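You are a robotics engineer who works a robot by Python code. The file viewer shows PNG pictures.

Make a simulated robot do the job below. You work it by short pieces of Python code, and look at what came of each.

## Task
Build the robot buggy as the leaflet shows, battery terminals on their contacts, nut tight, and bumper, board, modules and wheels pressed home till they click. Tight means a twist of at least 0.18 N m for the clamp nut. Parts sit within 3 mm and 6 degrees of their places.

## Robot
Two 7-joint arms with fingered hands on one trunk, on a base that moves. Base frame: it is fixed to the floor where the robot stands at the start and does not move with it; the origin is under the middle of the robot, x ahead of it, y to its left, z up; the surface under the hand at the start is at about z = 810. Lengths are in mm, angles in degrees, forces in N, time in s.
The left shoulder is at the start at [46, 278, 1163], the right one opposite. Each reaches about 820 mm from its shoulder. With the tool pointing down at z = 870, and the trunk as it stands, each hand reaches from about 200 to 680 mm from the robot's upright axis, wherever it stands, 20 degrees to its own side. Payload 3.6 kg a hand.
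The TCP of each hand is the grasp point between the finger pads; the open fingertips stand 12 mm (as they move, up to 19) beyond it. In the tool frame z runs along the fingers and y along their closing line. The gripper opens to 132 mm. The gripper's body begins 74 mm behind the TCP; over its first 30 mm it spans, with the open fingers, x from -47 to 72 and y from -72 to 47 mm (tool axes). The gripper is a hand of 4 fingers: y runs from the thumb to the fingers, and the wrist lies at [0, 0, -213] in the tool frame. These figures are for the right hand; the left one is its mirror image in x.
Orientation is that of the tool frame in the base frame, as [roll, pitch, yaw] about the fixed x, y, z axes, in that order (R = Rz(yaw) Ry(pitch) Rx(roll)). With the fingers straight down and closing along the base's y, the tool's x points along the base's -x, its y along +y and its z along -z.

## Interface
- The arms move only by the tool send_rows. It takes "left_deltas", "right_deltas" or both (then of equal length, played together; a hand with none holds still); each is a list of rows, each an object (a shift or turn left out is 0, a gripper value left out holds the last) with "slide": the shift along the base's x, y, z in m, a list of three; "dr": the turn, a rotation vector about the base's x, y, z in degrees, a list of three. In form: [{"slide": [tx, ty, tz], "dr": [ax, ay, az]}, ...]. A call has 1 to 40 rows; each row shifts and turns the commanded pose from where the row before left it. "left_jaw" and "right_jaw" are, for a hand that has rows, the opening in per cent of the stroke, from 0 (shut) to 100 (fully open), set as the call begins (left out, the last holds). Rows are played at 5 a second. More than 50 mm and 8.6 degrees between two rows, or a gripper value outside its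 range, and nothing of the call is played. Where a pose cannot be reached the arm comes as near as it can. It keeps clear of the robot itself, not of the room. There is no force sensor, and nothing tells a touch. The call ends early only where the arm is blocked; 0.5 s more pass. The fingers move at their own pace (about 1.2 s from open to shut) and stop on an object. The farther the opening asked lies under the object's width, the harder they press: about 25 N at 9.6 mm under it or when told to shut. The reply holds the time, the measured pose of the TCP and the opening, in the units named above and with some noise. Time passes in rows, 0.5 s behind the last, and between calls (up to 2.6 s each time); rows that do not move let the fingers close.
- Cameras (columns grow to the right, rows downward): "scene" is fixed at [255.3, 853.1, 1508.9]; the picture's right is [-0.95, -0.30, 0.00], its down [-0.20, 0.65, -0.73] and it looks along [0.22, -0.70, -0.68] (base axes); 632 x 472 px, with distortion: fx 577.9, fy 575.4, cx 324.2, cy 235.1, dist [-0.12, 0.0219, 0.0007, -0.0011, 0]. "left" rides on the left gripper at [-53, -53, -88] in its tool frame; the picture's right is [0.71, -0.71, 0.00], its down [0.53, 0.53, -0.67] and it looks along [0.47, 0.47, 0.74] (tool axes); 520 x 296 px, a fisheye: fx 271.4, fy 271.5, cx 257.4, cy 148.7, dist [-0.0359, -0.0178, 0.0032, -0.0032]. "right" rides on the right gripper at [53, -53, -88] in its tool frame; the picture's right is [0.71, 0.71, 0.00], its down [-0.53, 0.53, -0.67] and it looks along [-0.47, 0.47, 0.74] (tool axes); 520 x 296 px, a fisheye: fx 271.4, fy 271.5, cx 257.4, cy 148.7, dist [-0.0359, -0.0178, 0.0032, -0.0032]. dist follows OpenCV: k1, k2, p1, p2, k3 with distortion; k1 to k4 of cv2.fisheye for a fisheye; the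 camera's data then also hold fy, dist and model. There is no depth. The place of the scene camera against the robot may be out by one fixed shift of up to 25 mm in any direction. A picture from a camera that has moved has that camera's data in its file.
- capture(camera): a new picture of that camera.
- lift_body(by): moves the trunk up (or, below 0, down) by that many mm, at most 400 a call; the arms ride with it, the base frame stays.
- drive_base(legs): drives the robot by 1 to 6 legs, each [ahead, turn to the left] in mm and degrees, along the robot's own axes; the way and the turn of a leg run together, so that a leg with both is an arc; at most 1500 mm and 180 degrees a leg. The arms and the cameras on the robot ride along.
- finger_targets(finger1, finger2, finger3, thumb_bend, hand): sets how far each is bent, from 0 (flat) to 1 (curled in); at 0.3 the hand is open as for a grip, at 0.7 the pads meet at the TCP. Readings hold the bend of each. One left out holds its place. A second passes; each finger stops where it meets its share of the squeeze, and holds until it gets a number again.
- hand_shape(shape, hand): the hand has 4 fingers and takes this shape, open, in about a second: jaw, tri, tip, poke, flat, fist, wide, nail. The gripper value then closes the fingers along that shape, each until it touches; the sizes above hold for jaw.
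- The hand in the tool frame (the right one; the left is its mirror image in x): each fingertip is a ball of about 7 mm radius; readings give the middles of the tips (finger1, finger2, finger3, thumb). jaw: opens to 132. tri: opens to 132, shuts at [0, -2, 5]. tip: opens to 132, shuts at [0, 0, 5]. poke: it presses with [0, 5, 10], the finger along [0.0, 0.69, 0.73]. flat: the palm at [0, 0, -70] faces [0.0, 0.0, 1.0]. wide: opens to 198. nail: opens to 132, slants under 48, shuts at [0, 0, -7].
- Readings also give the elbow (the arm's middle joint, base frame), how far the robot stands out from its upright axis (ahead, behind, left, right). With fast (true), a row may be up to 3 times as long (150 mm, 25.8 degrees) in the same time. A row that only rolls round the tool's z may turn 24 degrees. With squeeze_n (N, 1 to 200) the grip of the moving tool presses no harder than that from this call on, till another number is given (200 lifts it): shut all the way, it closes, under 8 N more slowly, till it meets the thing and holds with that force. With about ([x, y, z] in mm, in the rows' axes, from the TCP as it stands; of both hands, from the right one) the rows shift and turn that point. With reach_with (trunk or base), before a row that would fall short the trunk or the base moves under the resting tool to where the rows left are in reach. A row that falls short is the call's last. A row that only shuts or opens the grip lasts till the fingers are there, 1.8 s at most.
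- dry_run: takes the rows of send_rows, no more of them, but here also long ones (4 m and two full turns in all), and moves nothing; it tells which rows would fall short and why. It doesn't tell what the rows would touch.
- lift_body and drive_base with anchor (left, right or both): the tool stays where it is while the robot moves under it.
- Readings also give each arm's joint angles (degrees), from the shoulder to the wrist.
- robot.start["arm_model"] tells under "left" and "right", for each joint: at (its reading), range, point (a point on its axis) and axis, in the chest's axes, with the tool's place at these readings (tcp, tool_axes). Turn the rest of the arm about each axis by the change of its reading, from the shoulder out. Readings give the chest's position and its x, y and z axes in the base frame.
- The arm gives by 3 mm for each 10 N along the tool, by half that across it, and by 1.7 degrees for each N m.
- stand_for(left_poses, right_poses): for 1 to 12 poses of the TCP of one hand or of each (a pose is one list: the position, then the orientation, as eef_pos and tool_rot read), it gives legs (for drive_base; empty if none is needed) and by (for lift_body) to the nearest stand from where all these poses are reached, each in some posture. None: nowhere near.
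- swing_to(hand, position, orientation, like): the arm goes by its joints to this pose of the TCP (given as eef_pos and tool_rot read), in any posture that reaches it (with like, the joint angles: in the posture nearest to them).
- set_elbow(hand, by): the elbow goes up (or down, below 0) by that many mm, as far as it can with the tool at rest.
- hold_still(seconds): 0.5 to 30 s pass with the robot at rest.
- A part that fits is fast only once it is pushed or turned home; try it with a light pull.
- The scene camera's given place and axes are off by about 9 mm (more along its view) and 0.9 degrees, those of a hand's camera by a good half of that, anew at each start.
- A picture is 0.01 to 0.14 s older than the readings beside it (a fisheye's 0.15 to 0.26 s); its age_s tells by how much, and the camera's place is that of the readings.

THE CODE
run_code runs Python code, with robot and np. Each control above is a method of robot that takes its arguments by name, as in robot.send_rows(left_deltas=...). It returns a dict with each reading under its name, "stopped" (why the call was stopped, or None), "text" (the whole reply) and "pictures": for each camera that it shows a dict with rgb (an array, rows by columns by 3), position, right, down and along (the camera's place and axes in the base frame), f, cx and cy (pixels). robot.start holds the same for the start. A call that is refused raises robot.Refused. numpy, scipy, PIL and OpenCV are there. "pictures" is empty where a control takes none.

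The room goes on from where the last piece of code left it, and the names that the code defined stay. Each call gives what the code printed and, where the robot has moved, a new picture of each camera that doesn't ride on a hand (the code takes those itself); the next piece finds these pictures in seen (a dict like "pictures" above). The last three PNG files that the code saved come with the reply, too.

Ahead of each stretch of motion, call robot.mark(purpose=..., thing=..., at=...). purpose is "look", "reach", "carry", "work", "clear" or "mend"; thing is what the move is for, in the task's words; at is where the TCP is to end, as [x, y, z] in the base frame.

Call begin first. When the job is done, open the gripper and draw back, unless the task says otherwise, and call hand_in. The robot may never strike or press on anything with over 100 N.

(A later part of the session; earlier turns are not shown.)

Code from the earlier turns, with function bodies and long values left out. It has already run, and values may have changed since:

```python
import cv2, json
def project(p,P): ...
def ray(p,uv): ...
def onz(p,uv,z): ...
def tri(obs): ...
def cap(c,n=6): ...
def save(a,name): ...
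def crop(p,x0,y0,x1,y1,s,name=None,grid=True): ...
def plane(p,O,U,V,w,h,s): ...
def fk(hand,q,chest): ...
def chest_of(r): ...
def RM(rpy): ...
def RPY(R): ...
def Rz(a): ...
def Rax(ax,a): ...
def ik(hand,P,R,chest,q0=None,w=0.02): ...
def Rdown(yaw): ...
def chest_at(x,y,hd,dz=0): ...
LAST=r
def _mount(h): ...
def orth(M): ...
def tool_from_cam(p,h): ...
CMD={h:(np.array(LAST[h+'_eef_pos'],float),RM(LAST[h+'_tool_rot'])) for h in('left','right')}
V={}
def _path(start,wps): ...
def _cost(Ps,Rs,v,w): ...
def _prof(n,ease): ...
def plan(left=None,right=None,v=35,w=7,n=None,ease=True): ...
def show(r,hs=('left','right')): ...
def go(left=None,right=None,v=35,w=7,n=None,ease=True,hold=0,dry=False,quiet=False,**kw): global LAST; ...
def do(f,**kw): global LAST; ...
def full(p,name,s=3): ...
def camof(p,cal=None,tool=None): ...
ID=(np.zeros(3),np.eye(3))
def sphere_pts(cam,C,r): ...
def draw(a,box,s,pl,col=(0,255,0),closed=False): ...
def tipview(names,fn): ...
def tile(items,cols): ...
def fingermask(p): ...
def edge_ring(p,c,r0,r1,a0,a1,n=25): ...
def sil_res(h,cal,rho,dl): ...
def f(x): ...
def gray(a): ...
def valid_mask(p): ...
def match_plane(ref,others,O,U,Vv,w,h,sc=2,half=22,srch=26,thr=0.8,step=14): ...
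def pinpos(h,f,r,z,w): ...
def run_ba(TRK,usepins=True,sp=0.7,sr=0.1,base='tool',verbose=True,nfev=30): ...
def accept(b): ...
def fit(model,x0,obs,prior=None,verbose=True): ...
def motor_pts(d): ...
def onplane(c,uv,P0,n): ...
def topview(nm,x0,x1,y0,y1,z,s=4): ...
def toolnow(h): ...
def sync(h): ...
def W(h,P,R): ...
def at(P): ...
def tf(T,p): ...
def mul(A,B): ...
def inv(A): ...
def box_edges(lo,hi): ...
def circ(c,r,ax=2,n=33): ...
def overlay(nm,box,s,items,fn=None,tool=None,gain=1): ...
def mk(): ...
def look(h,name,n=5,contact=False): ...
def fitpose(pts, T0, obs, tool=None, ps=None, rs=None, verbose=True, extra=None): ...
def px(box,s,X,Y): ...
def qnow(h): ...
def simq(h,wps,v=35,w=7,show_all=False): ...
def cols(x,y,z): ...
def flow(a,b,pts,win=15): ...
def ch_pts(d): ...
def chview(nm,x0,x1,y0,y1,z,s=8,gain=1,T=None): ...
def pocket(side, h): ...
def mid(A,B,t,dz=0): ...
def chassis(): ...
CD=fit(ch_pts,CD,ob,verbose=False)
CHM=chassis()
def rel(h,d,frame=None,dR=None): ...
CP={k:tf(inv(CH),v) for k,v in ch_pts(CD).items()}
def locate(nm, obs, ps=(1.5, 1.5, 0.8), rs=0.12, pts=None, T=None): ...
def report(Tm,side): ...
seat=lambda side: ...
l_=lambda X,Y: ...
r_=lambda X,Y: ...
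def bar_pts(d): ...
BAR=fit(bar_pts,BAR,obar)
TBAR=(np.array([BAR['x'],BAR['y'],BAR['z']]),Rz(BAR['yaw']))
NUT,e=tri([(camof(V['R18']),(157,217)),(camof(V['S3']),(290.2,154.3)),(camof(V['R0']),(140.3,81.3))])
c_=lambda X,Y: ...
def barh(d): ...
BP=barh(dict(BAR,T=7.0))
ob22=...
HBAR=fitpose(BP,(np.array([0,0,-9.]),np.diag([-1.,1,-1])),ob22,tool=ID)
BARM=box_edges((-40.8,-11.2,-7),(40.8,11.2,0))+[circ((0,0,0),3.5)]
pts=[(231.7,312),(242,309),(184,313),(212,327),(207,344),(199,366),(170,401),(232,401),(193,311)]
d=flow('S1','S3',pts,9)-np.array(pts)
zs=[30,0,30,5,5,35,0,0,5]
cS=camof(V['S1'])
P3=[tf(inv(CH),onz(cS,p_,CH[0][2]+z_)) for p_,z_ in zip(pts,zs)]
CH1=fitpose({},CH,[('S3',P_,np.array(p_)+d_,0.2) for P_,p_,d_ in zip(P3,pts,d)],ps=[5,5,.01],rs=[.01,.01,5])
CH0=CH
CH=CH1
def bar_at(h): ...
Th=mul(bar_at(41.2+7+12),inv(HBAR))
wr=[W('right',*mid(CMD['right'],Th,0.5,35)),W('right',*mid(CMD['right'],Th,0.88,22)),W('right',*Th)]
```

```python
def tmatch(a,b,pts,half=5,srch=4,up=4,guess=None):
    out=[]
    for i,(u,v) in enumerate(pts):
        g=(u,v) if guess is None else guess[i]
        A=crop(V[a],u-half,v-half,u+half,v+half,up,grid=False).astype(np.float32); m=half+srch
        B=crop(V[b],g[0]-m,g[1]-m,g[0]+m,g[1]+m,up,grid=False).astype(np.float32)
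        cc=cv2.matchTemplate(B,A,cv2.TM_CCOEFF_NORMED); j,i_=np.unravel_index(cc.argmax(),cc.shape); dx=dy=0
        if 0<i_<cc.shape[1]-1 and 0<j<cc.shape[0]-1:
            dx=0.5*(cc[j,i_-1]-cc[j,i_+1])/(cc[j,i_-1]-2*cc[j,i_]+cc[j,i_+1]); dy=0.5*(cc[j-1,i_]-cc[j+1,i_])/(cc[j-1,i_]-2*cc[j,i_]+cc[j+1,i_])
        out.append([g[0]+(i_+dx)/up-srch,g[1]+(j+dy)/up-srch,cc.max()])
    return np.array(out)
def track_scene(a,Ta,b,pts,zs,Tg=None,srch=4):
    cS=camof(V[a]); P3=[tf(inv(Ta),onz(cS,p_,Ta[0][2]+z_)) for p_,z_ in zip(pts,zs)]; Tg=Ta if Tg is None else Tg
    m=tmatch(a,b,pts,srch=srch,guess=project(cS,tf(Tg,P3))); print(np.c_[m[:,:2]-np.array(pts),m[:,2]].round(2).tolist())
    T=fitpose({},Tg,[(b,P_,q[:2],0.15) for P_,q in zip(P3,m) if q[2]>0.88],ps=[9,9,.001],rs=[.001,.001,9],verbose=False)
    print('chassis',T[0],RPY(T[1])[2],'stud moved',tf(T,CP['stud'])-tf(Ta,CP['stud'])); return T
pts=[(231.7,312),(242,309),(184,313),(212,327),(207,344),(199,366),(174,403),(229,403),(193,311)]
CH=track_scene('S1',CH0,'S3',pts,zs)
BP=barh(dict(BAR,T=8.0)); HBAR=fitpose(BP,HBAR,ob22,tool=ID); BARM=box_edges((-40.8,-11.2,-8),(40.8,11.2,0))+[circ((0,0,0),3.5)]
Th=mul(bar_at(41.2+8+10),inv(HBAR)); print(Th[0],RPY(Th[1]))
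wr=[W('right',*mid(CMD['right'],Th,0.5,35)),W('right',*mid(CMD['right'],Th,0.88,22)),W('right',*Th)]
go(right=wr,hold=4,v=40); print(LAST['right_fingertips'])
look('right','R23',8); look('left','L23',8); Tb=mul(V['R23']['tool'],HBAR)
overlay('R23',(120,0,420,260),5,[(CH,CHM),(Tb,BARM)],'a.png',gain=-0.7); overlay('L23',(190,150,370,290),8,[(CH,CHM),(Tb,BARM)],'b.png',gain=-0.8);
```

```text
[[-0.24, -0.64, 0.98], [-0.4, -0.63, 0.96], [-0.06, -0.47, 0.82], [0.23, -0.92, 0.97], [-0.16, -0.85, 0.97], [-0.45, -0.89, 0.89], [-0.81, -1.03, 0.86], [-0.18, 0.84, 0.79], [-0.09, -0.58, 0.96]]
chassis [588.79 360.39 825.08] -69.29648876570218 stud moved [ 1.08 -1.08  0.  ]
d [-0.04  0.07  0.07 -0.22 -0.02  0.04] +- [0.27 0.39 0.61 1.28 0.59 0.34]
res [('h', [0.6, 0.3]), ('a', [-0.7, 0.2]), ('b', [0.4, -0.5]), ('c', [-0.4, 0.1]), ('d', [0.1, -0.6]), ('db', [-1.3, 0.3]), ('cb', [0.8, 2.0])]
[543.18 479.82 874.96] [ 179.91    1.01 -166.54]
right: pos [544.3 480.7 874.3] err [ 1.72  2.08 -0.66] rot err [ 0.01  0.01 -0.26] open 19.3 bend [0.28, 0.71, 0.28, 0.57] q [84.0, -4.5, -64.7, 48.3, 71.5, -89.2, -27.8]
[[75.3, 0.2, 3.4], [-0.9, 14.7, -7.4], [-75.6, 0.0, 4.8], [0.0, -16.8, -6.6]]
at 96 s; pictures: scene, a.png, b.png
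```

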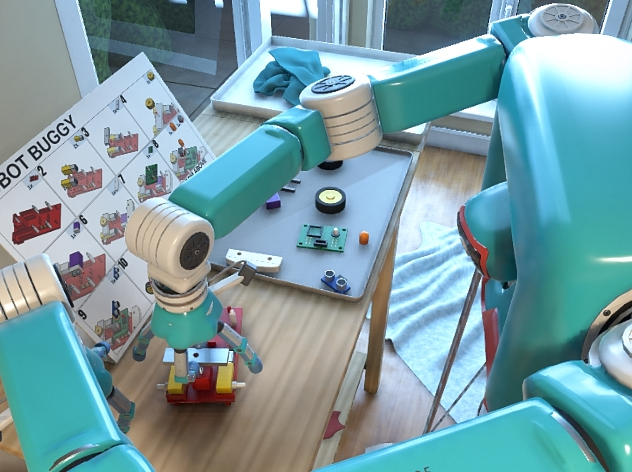

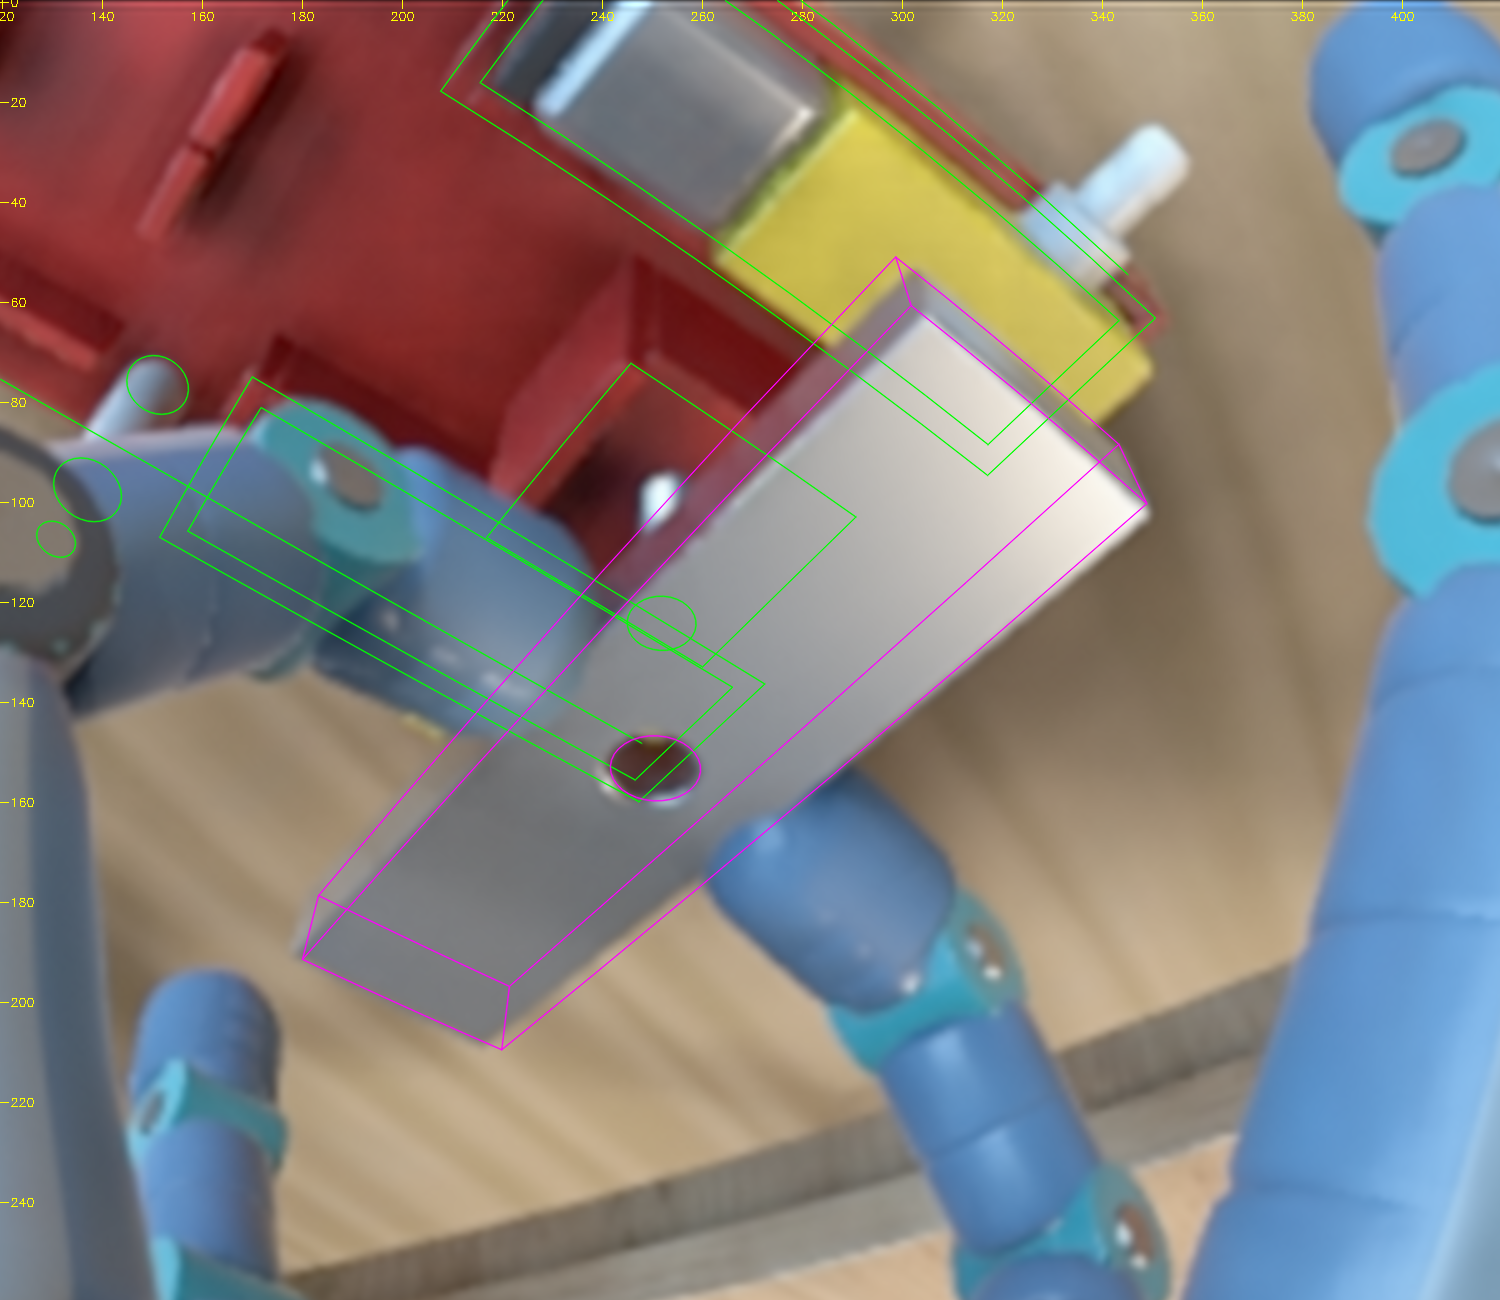

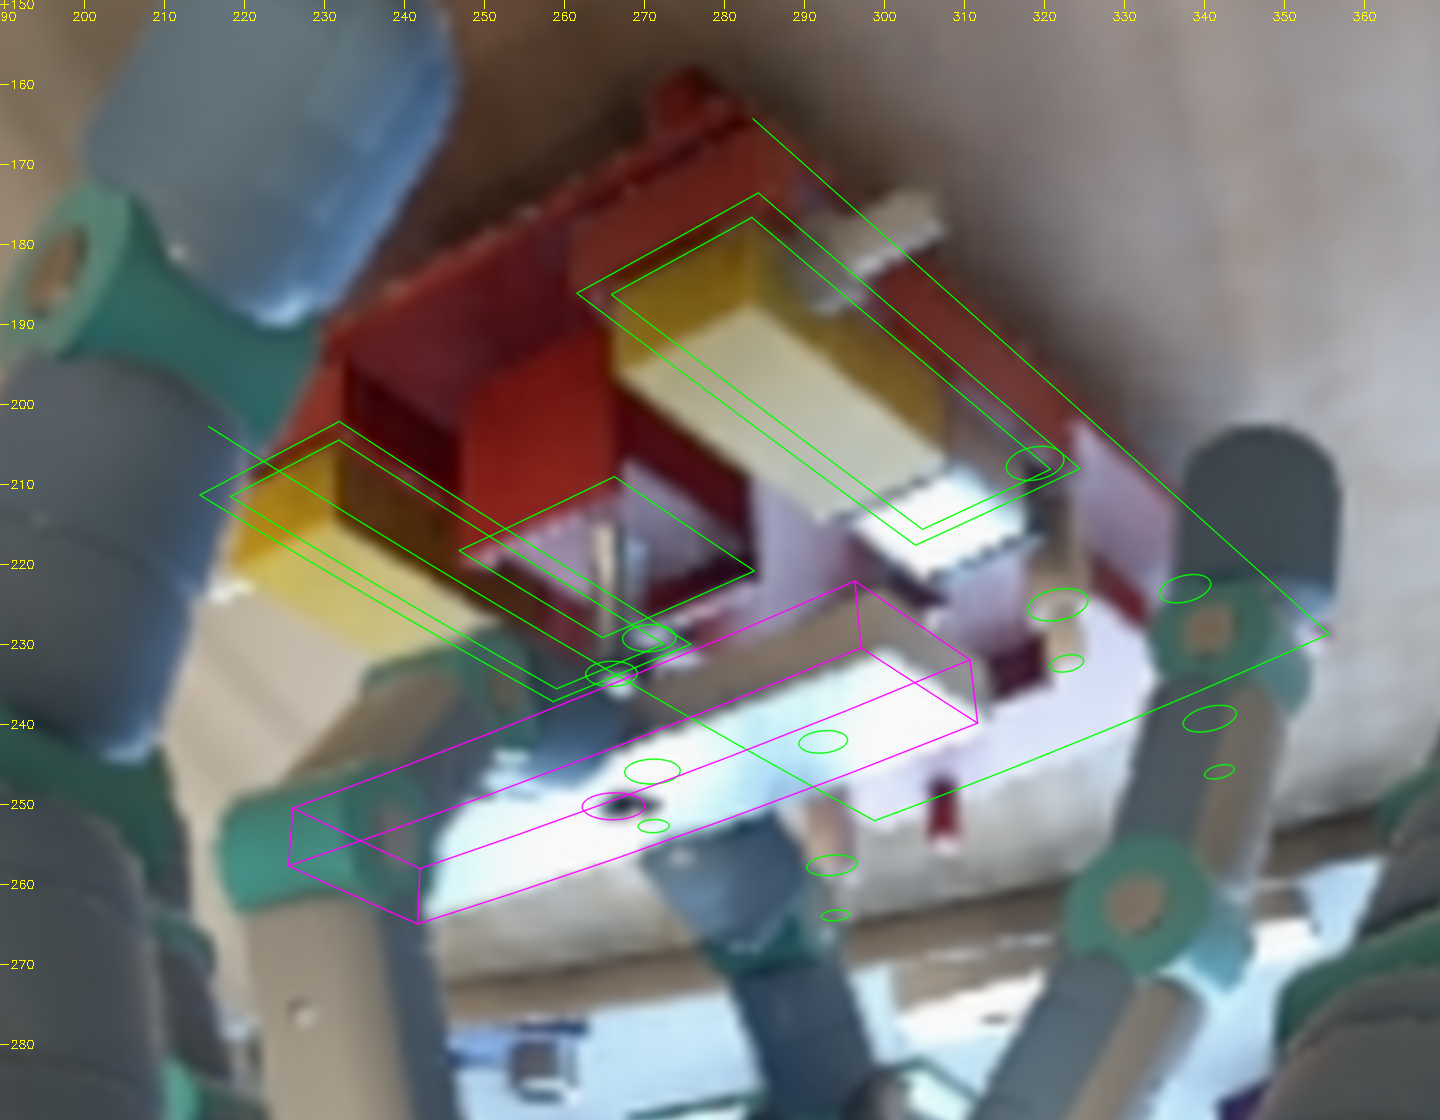

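```python
a=overlay('R23',(140,20,400,240),4,[(mul(V['R23']['tool'],HBAR),BARM),(CH,CHM)],gain=-0.6)
b=overlay('L23',(180,170,360,296),6,[(mul(V['R23']['tool'],HBAR),BARM),(CH,CHM)],gain=-0.6)
save(a,'a.png'); save(b,'b.png')
```

```text
at 96 s; pictures: a.png, b.png
```

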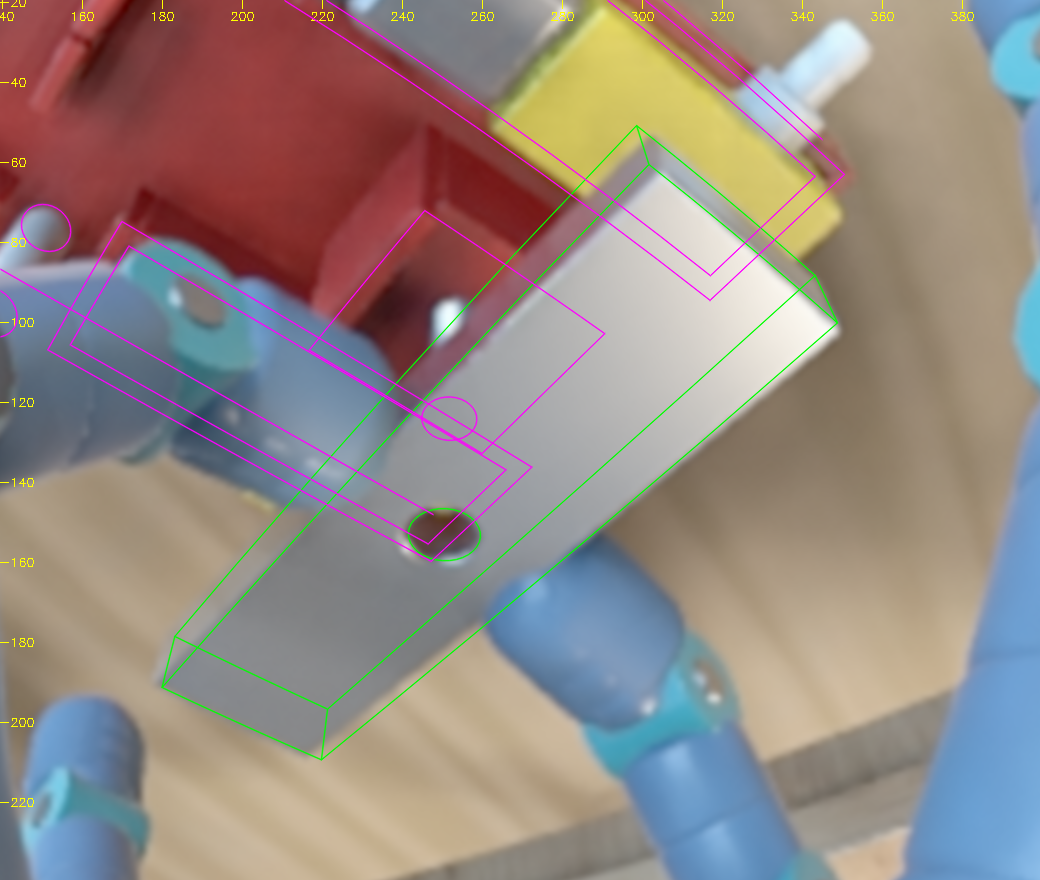

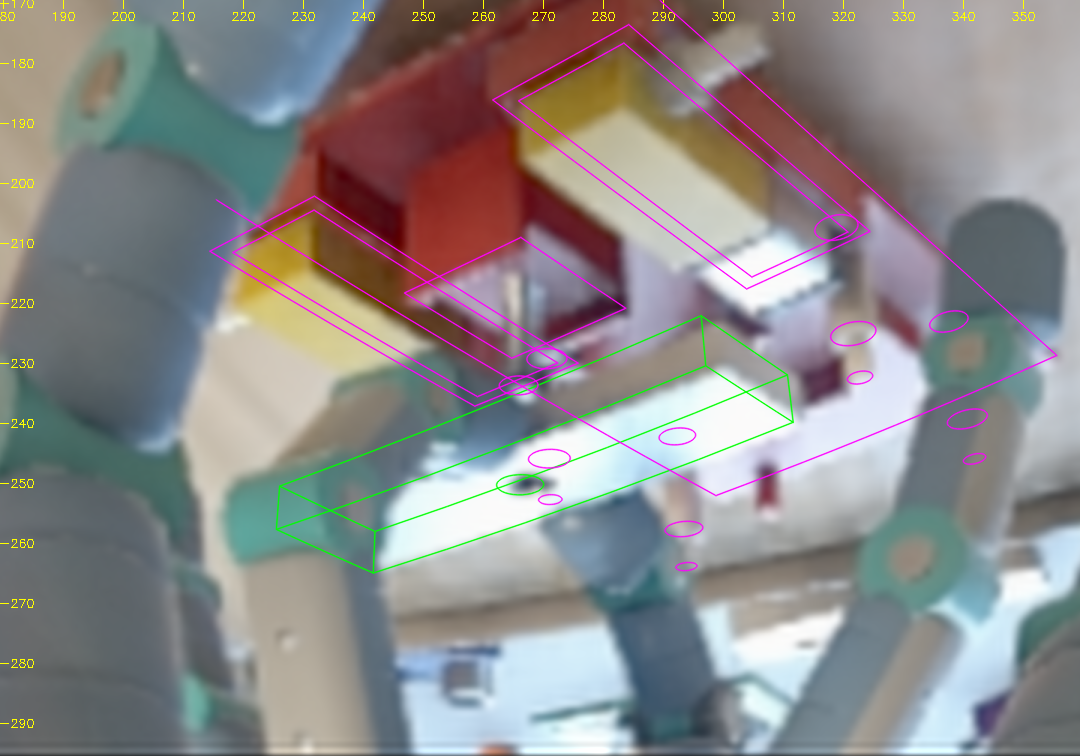

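```python
look('right','R24',6); look('left','L24',6)
a=overlay('R24',(160,40,370,230),5,[],gain=-0.7)
b=overlay('L24',(230,195,320,275),12,[],gain=-0.8)
save(a,'a.png'); save(b,'b.png')
print(V['R24']['tool'][0],V['R24']['cmd'],V['R24']['camtool'][0],RPY(V['R24']['tool'][1]))
print(tf(CH,CP['stud']))
```

```text
[543.35 480.16 874.8 ] [542.58 478.62 874.96] [543.87 481.19 874.31] [ 179.79    1.08 -166.66]
[543.64 479.87 866.28]
at 96 s; pictures: a.png, b.png
```

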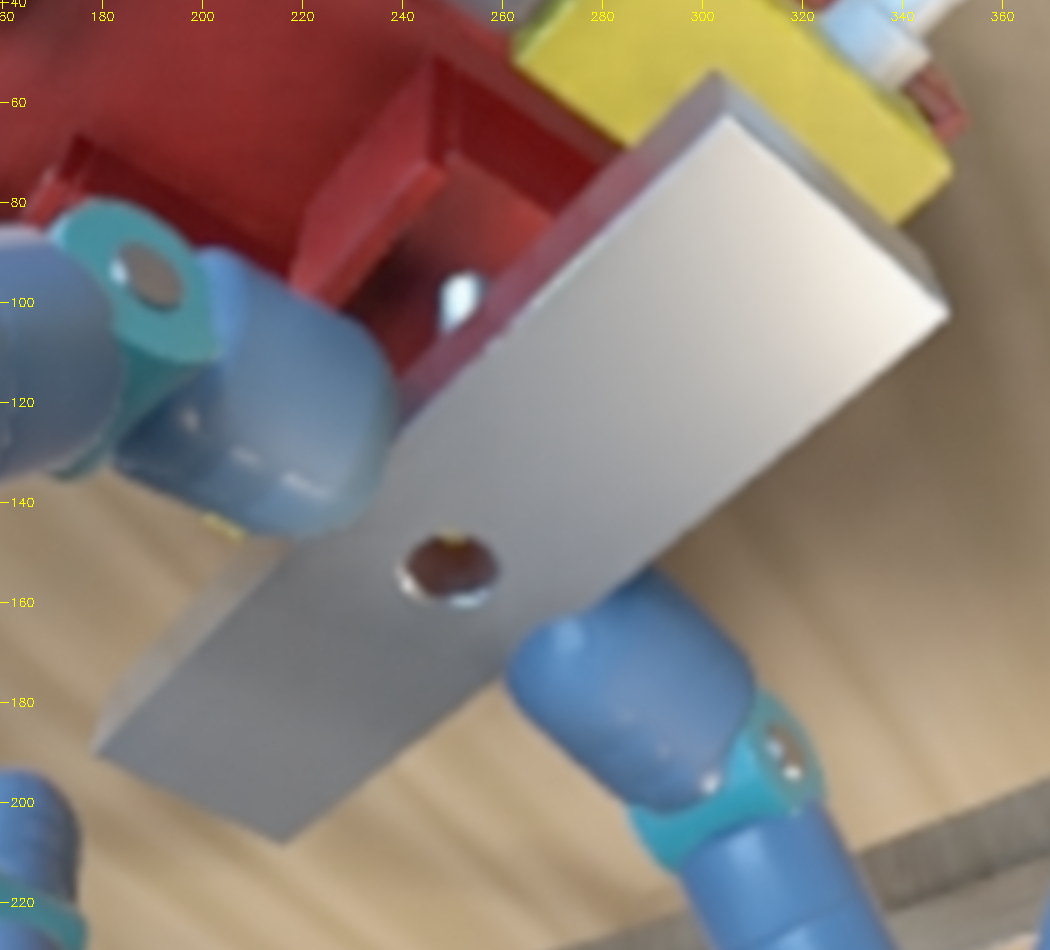

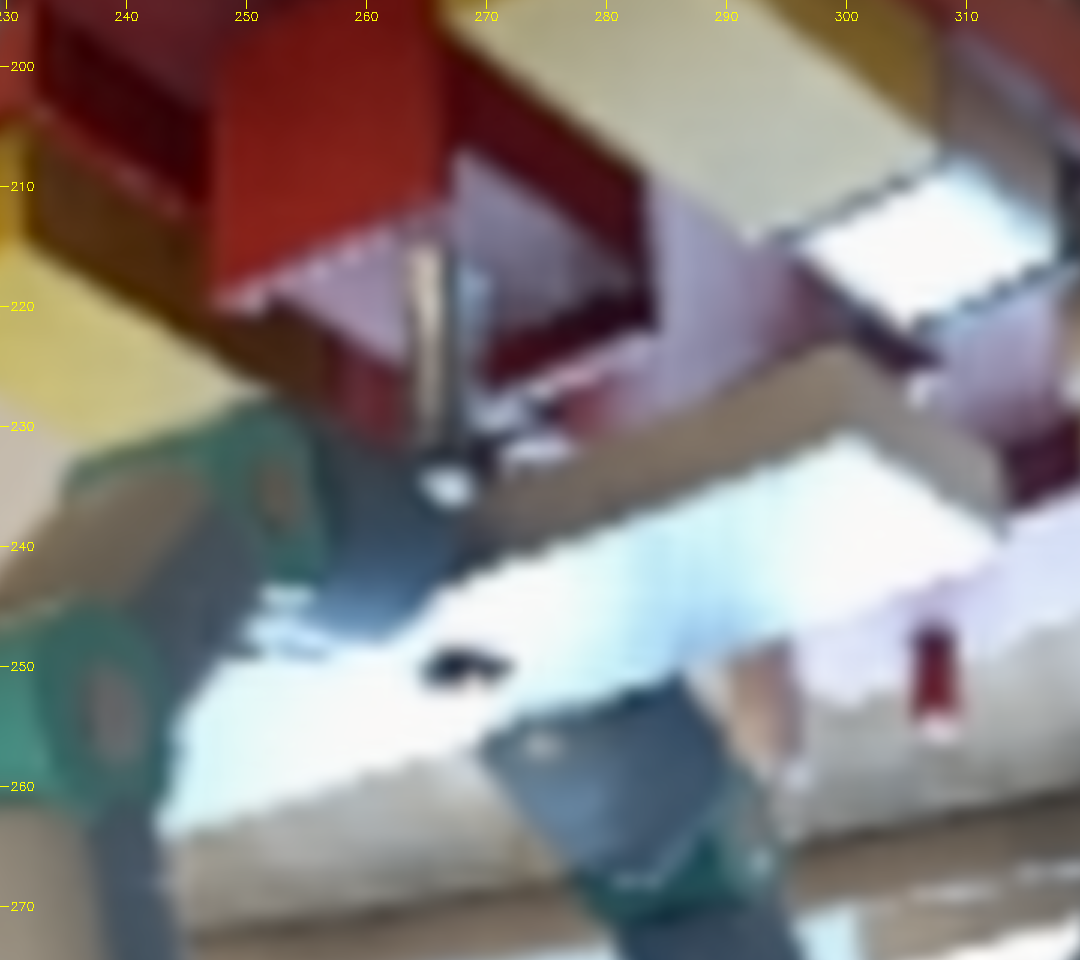

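```python
HB2=fitpose(BP,HBAR,[('R24','a',(178,190.3)),('R24','b',(216.3,208.7)),('R24','c',(350,102.5)),('R24','d',(305,62.5)),('R24','db',(302.5,53.5)),('R24','h',(249.5,153.5))],tool=ID)
Tb=mul(V['R24']['tool'],HB2); print('bar in chassis',mul(inv(CH),Tb)[0],RPY(mul(inv(CH),Tb)[1]))
cR=camof(V['R24']); cL=camof(V['L24'])
print('stud base R',project(cR,tf(CH,[CD['st'],0,21.6])),'L',project(cL,tf(CH,[CD['st'],0,21.6])),'top L',project(cL,tf(CH,CP['stud'])))
for k in ['h','c','d','db']: print(k,project(cL,tf(Tb,BP[k])))
for k in ['lRO','rRO','lro','rro','lri','rri']: print(k,CP[k],project(cR,tf(CH,CP[k])),project(cL,tf(CH,CP[k])))
X,r=tri([(cR,(249.5,153.5)),(cL,(268,250.3))]); print('hole',tf(inv(CH),X),r)
X,r=tri([(cR,(305,62.5)),(cL,(300.3,230.5))]); print('d',tf(inv(CH),X),r)
X,r=tri([(cR,(350,102.5)),(cL,(313.5,239.3))]); print('c',tf(inv(CH),X),r)
X,r=tri([(cR,(252,97.5)),(cL,(266.8,216.3))]); print('stud base',tf(inv(CH),X),r)
X,r=tri([(cR,(246.5,73)),(cL,(284.3,222))]); print('lip front corner',tf(inv(CH),X),r)
X,r=tri([(cR,(350,73.5)),(cL,(282.5,187.5))]); print('motor rear outer top',tf(inv(CH),X),r)
```

```text
d [-0.27  0.08  0.26  0.27 -0.45  2.11] +- [0.25 0.36 0.58 1.22 0.61 0.34]
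res [('a', [-0.6, -0.2]), ('b', [0.4, 0.2]), ('c', [-0.3, 0.6]), ('d', [0.4, 0.2]), ('db', [-0.7, -0.6]), ('h', [0.8, -0.2])]
bar in chassis [-128.03    0.55   58.78] [-0.17 -0.51 87.77]
stud base R [253.    99.94] L [265.71 216.57] top L [265.93 233.75]
h [266.4  249.96]
c [224.93 256.45]
d [240.62 264.12]
db [240.98 257.19]
lRO [-153.5    41.4    11.19] [246.63 155.4 ] [283.39 176.74]
rRO [-153.5   -41.4    11.19] [343.17  63.74] [218.35 211.55]
lro [-156.18   44.35   11.19] [247.3  159.79] [284.26 173.64]
rro [-156.18  -44.35   11.19] [350.51  63.15] [214.52 211.37]
lri [-156.18   18.79   11.19] [272.56 136.17] [261.53 186.21]
rri [-156.18  -18.79   11.19] [316.87  94.69] [232.   202.15]
hole [-127.4     1.15   58.98] [array([-1.4,  0.3]), array([-0.6, -0.1])]
d [-113.47   -7.32   32.11] [array([-68.7,  22.5]), array([-31. ,   3.2])]
c [-122.69   -1.79   54.94] [array([-106.9,   34.4]), array([-45.4,   9.7])]
stud base [-126.59   -0.03   20.62] [array([-0.8,  0.1]), array([-0.4, -0.1])]
lip front corner [-111.49   -0.97   18.39] [array([-18.9,   5.1]), array([-9.2, -1.1])]
motor rear outer top [-145.93   -8.17    3.09] [array([-61.4,  16.1]), array([-35.1,   8.9])]
at 96 s; pictures: none, as the robot has not moved
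```

```python
HBAR=HB2
Tb=mul(V['R24']['tool'],HBAR)
# correction in chassis frame
hole_now=Tb[0]; 
def bar_cmd(h,dx=0.55,dy=-0.85):
    tgt=hole_now+CH[1]@np.array([dx,dy,0]); tgt[2]=CH[0][2]+h
    Tt=mul((tgt,CH[1]@Rz(90)),inv(HBAR))
    dR=Tt[1]@V['R24']['tool'][1].T
    return (V['R24']['cmd']+Tt[0]-V['R24']['tool'][0], dR@V['R24']['cmdR'])
robot.mark(purpose='carry',thing='clamp bar',at=at(bar_cmd(34.5)[0]))
go(right=[bar_cmd(52),bar_cmd(44)],v=4,w=2,hold=3)
look('right','R25',4); look('left','L25',4)
a=overlay('R25',(160,40,370,230),4,[(mul(V['R25']['tool'],HBAR),BARM)],gain=-0.7)
b=overlay('L25',(230,195,320,275),10,[],gain=-0.8)
save(a,'a.png'); save(b,'b.png')
```

```text
right: pos [543.4 478.1 861.2] err [1.49 0.33 1.01] rot err [-0.04  0.08 -0.09] open 19.3 bend [0.28, 0.71, 0.28, 0.57] q [82.8, -5.0, -65.3, 47.5, 71.2, -88.3, -30.7]
at 98 s; pictures: scene, a.png, b.png
```

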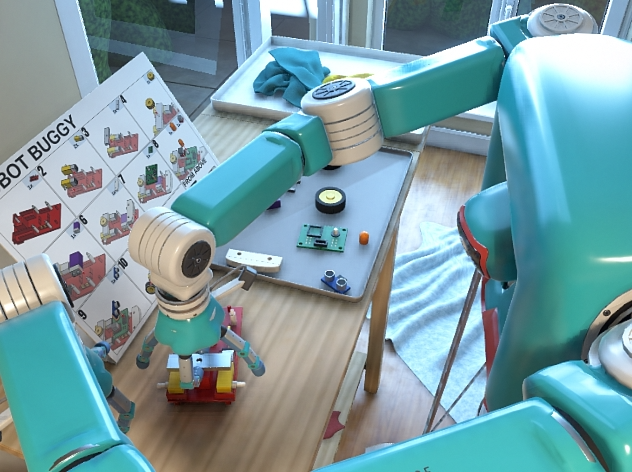

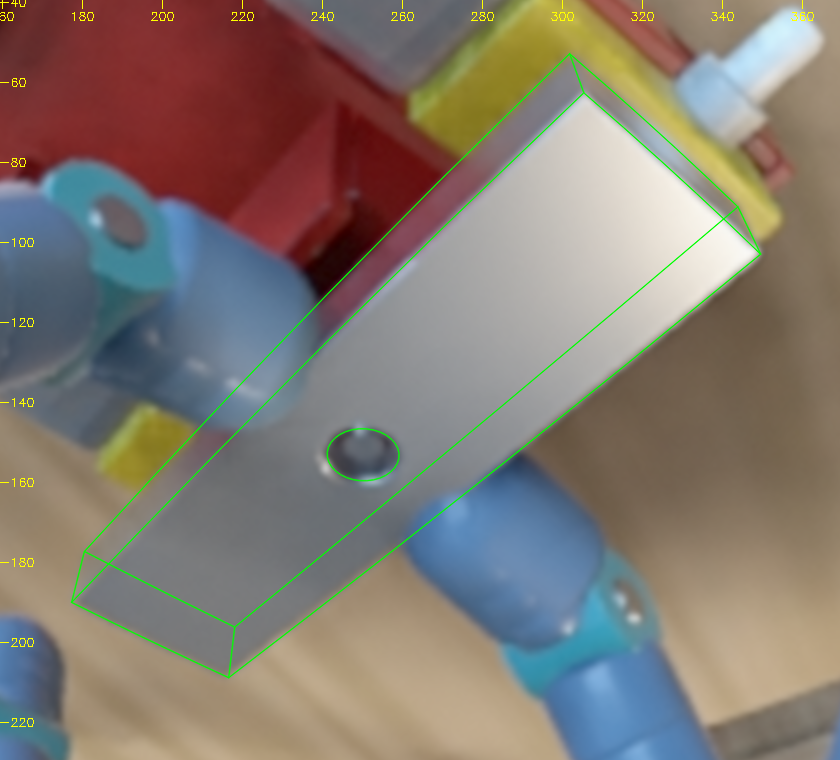

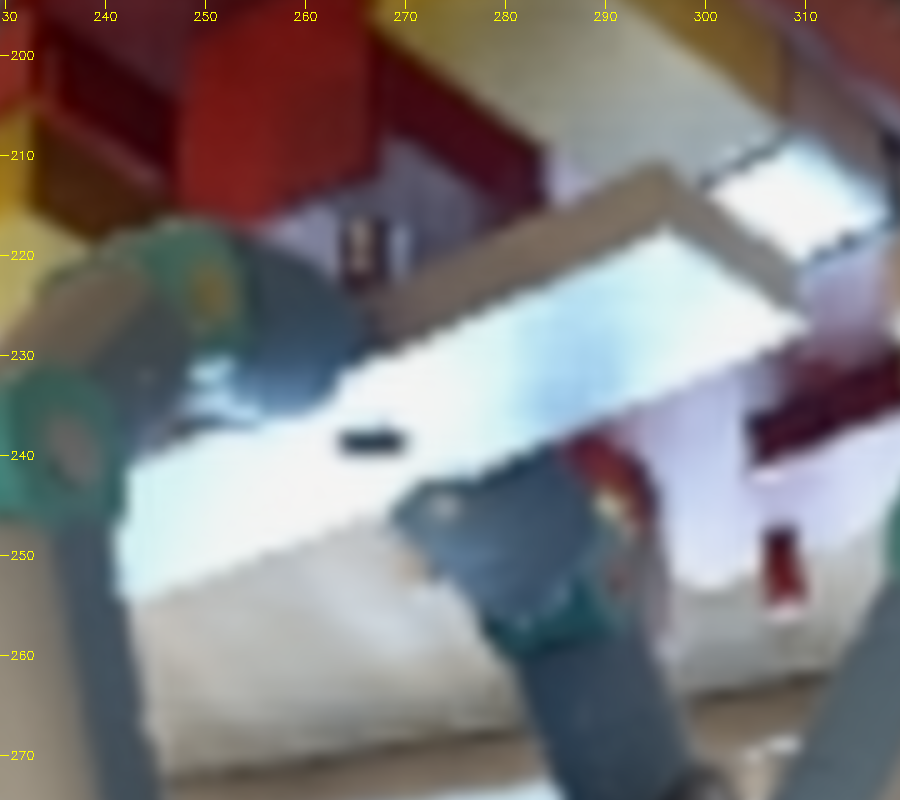

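```python
go(right=[bar_cmd(35)],v=4,w=2,hold=1)
robot.mark(purpose='clear',thing='clamp bar',at=at(CMD['right'][0]+[0,0,45]))
go(right=[rel('right',[0,0,0.3])],n=3,right_jaw=26)
look('right','R26',3)
go(right=[rel('right',[0,0,45])],v=14,hold=2)
look('right','R27',4); look('left','L27',4)
a=overlay('R26',(160,40,370,230),4,[(bar_at(29.6),BARM)],gain=-0.7)
a2=overlay('R27',(160,0,370,190),4,[(bar_at(29.6),BARM)],gain=-0.7)
b=overlay('L27',(210,175,330,275),8,[(bar_at(29.6),BARM)],gain=-0.8)
save(np.hstack([a,a2]),'a.png'); save(b,'b.png')
```

```text
right: pos [543.5 479.6 852.3] err [1.59 1.83 1.11] rot err [-0.04  0.08 -0.09] open 19.3 bend [0.28, 0.71, 0.28, 0.57] q [82.1, -5.5, -65.7, 46.6, 70.7, -87.5, -31.2]
right: pos [543.4 479.7 852.5] err [1.49 1.93 1.01] rot err [-0.04  0.08 -0.09] open 33.9 bend [0.06, 0.64, 0.07, 0.53] q [82.1, -5.5, -65.6, 46.6, 70.8, -87.5, -31.2]
right: pos [542.2 478.2 897.7] err [0.29 0.43 1.21] rot err [-0.04  0.08 -0.09] open 33.9 bend [0.08, 0.64, 0.07, 0.53] q [86.2, -2.8, -64.4, 50.6, 74.4, -91.2, -29.0]
at 103 s; pictures: scene, a.png, b.png
```

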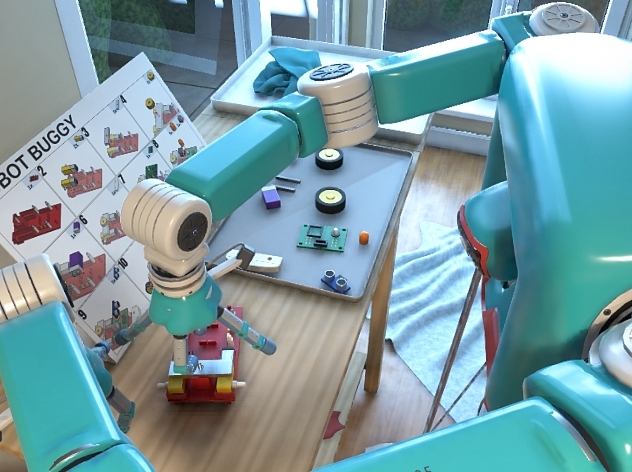

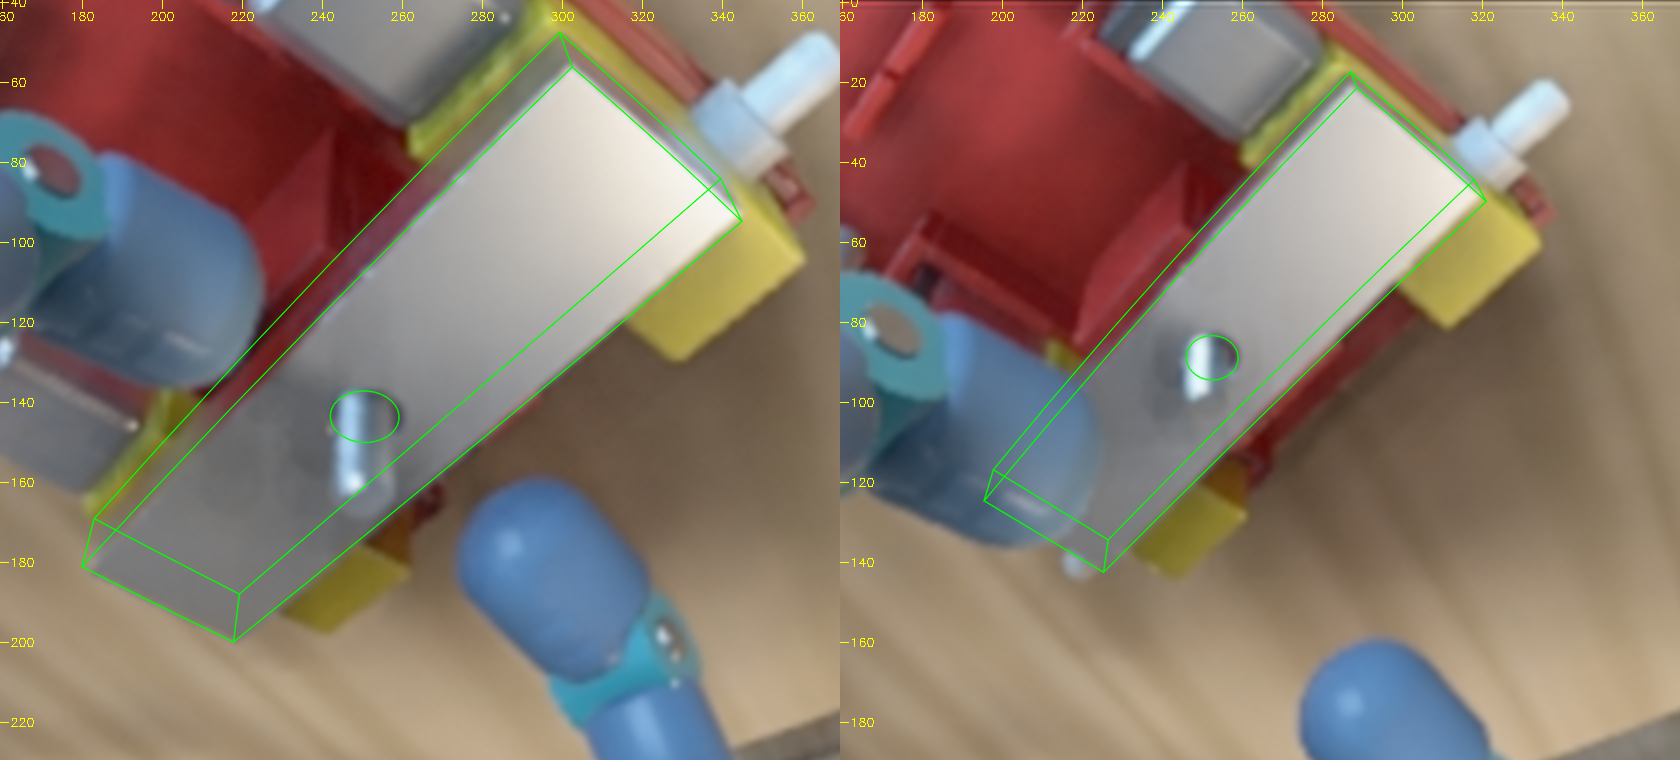

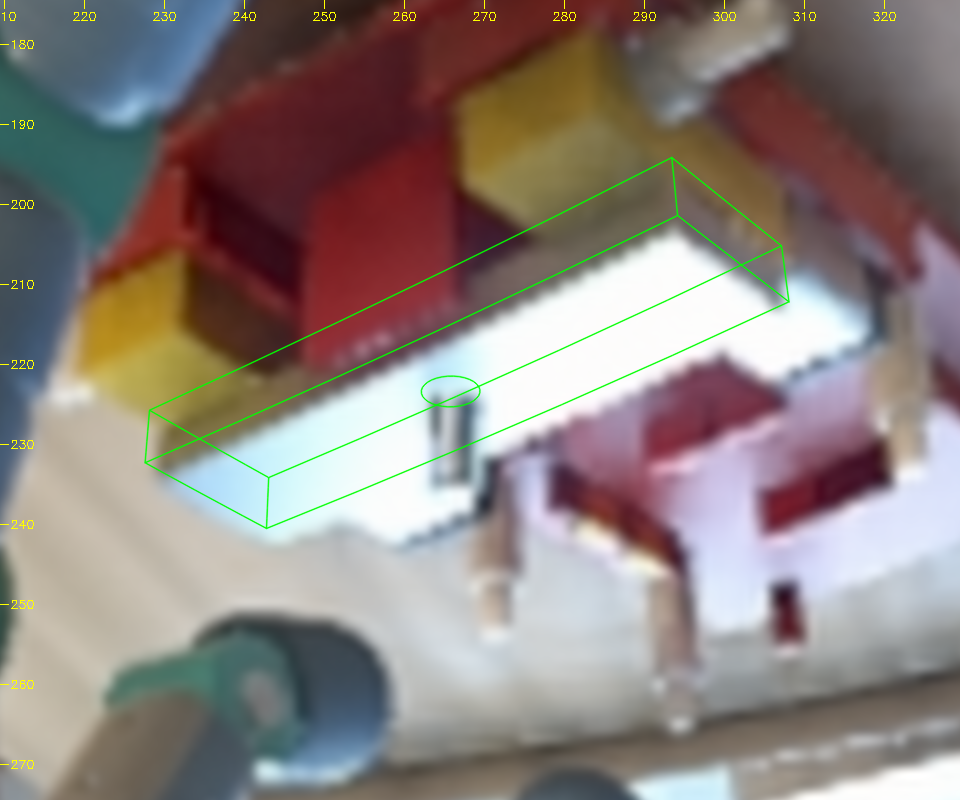

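```python
cR=camof(V['R27']); cL=camof(V['L27']); cR6=camof(V['R26'])
Tb=fitpose(BP,bar_at(29.6),[('R26','a',(180,181.5)),('R26','b',(217.5,200)),('R26','c',(345,95)),('R26','d',(302.5,56.5)),('R27','c',(321,50.5)),('R27','d',(288.5,21.5)),('R27','b',(225,142.5)),('L27','b',(294.5,203)),('L27','c',(229.5,233.5)),('L27','d',(243,242.5))])
print(mul(inv(CH),Tb)[0],RPY(mul(inv(CH),Tb)[1]))
print(NUT)
ims=[]
for k,p in V.items():
    if p.get('hand')=='right':
        c=camof(p); uv=project(c,np.array([626,-54.6,822.])); d=np.linalg.norm(c['position']-[626,-54.6,822]); 
        if 15<uv[0]<505 and 15<uv[1]<281 and (np.array([626,-54.6,822])-c['position'])@c['along']>0:
            print(k,uv,d); r=7000/d; ims.append((d,k,crop(p,uv[0]-r,uv[1]-r,uv[0]+r,uv[1]+r,200/r)))
ims.sort(key=lambda t:t[0]); print([i[1] for i in ims]); save(tile([i[2] for i in ims[:8]],4),'a.png')
```

```text
d [-0.01 -0.52  0.94 -0.93  0.26  0.12] +- [0.14 0.22 0.32 1.   0.49 0.21]
res [('a', [-0.9, 0.2]), ('b', [-0.0, 0.1]), ('c', [0.4, 0.4]), ('d', [-0.2, 0.1]), ('c', [0.1, -0.7]), ('d', [-0.1, -0.2]), ('b', [0.1, -0.0]), ('b', [-0.2, -0.9]), ('c', [-1.7, 0.1]), ('d', [0.0, -0.5])]
[-127.26   -0.19   30.54] [-0.77  0.57 90.11]
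[625.99 -54.63 825.51]
R0 [141.24  80.17] 444.82577410075726
R11 [132.51 198.05] 277.1813034075373
R12 [122.51 246.22] 253.3232047689893
R13 [115.7  243.36] 251.53331614762894
R14 [ 83.9  164.25] 270.98450423090173
R18 [157.4  214.44] 284.1325534302153
R19 [208.66 254.96] 276.29235215200185
R22 [172.07 222.05] 274.0993107371863
['R13', 'R12', 'R14', 'R22', 'R19', 'R11', 'R18', 'R0']
at 103 s; pictures: a.png
```

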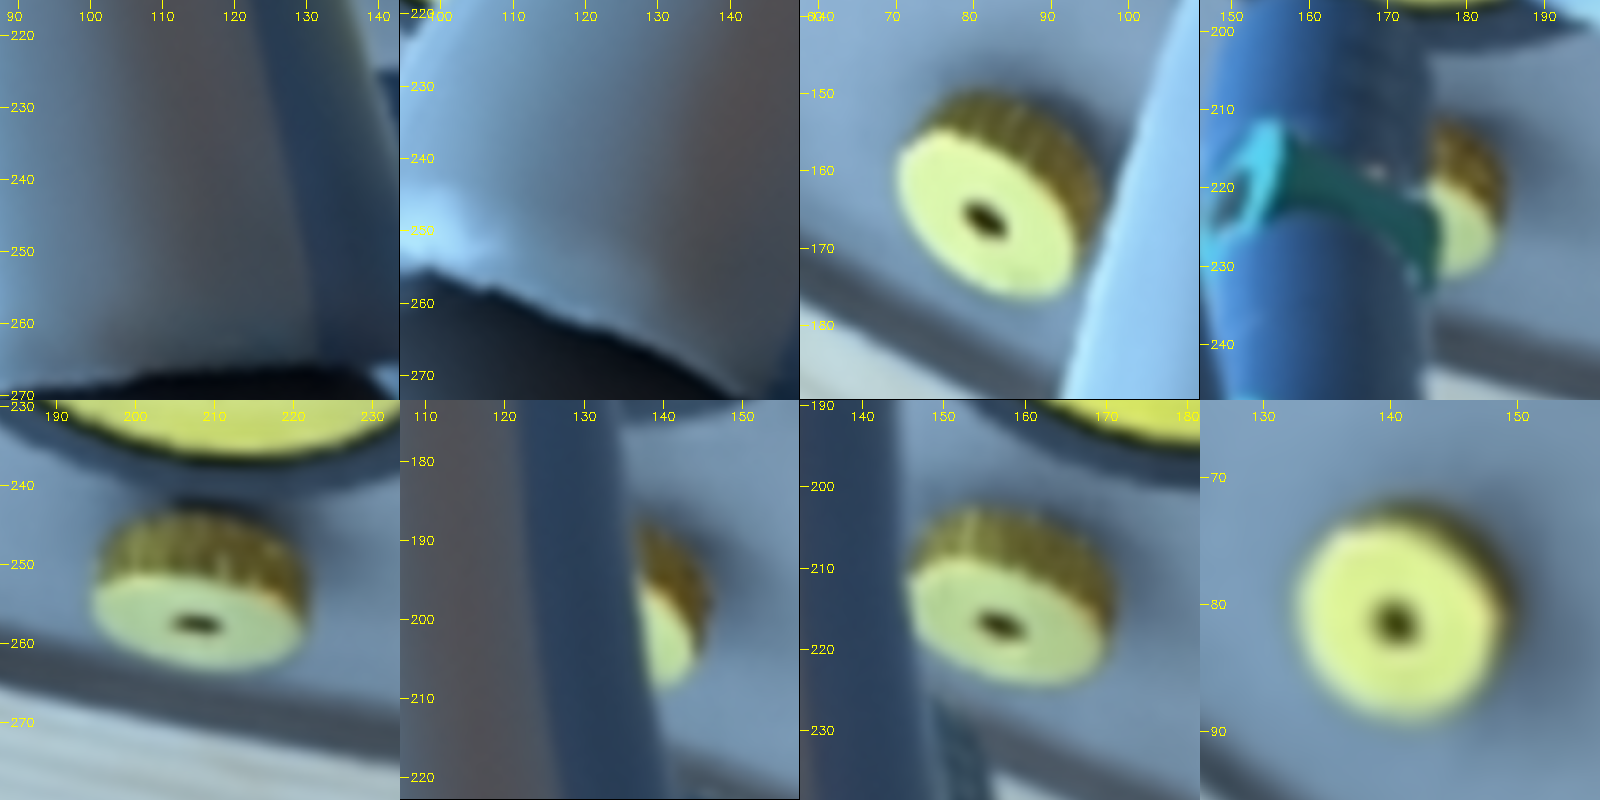

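```python
am=robot.start['arm_model']['right']
print(am['range'])
for yaw in (15,45,-45,90,135,-90):
    print(yaw); simq('right',[(np.array([580,200,930.]),Rdown((15+yaw)/2)),(np.array([626,-54.6,880.]),Rdown(yaw)),(np.array([626,-54.6,826.]),Rdown(yaw))])
for yaw in (15,90,135,170):
    print(yaw); simq('right',[(np.array([543,480,880.]),Rdown((15+yaw)/2)),(np.array([543,480,880.]),Rdown(yaw))])
```

```text
[[-66.0, 170.0], [-23.0, 147.0], [-147.0, 147.0], [2.0, 144.0], [-164.0, 164.0], [-115.0, 115.0], [-172.0, 172.0]]
15
right end q [ 48.  70. -55.  90.  80. -79. -68.] worst 0.0 min [ 48.  -0. -65.  55.  74. -98. -68.] max [ 85.  73. -53. 103.  84. -79. -23.] elbow [ 383. -201. 1097.]
45
right end q [ 49.  71. -57.  90.  81. -78. -98.] worst 0.0 min [ 49.  -0. -65.  55.  74. -97. -98.] max [ 85.  74. -55. 103.  85. -78. -28.] elbow [ 385. -201. 1102.]
-45
right end q [ 45.  69. -50.  89.  78. -82.  -9.] worst 0.0 min [  45.   -0.  -65.   55.   74. -100.  -26.] max [ 85.  71. -48. 103.  82. -82.  -0.] elbow [ 380. -201. 1085.]
90
right end q [  51.   71.  -60.   90.   82.  -77. -143.] worst 0.0 min [  51.   -0.  -65.   55.   74.  -96. -143.] max [ 85.  74. -58. 103.  86. -77. -30.] elbow [ 386. -201. 1108.]
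135
right end q [  85.   74. -111.   98.   90.  -53. -172.] worst 29.5 min [  58.   -0. -111.   55.   74.  -95. -172.] max [ 85.  79. -60. 103.  90. -53. -31.] elbow [ 414. -175. 1206.]
-90
right end q [ 42.  67. -45.  89.  76. -85.  36.] worst 0.0 min [  42.   -0.  -65.   55.   74. -102.  -25.] max [ 85.  70. -43. 103.  80. -85.  37.] elbow [ 377. -199. 1073.]
15
right end q [ 85.  -5. -65.  47.  74. -89. -30.] worst 0.0 min [ 85.  -5. -65.  47.  74. -89. -30.] max [ 85.  -5. -65.  47.  74. -89. -30.] elbow [ 440.  210. 1105.]
90
right end q [  87.   -4.  -69.   47.   78.  -88. -105.] worst 0.0 min [  86.   -5.  -69.   47.   74.  -91. -105.] max [ 87.  -3. -65.  50.  78. -88. -32.] elbow [ 441.  210. 1112.]
135
right end q [  88.   -4.  -71.   47.   80.  -87. -150.] worst 0.0 min [  86.   -4.  -71.   47.   74.  -91. -150.] max [ 88.  -3. -65.  50.  80. -87. -32.] elbow [ 442.  210. 1115.]
170
right end q [  94.    2.  -85.   60.   90.  -76. -172.] worst 22.3 min [  86.   -4.  -85.   47.   74.  -91. -172.] max [ 94.   2. -65.  60.  90. -76. -32.] elbow [ 459.  190. 1148.]
at 103 s; pictures: none, as the robot has not moved
```

```python
robot.mark(purpose='reach',thing='clamp nut',at=[626,-55,827])
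do(robot.hand_shape,shape='jaw',hand='right')
go(right=[W('right',[565,330,915],Rdown(24)),W('right',[615,0,905],Rdown(42)),W('right',[626,-54.6,862],Rdown(45))],v=42,hold=3,right_jaw=32,squeeze_n=200)
look('right','R28',5)
NUTM=[circ([0,0,0],13.5),circ([0,0,-11],13.5),circ([0,0,0],2.7)]
overlay('R28',(0,0,520,296),3,[((NUT,np.eye(3)),NUTM)],'a.png',gain=-0.7); print(LAST['right_fingertips'])
```

```text
right: pos [625.9 -54.5 860.9] err [ 0.5  1.3 -1.1] rot err [ 0.    0.28 -0.3 ] open 42.1 bend [0.57, 0.58, 0.57, 0.57] q [50.1, 72.7, -53.5, 92.0, 83.2, -83.0, -97.1]
[[27.8, -0.1, 4.9], [0.4, 27.2, 5.0], [-26.8, -0.2, 5.7], [0.3, -27.4, 4.7]]
at 108 s; pictures: scene, a.png
```

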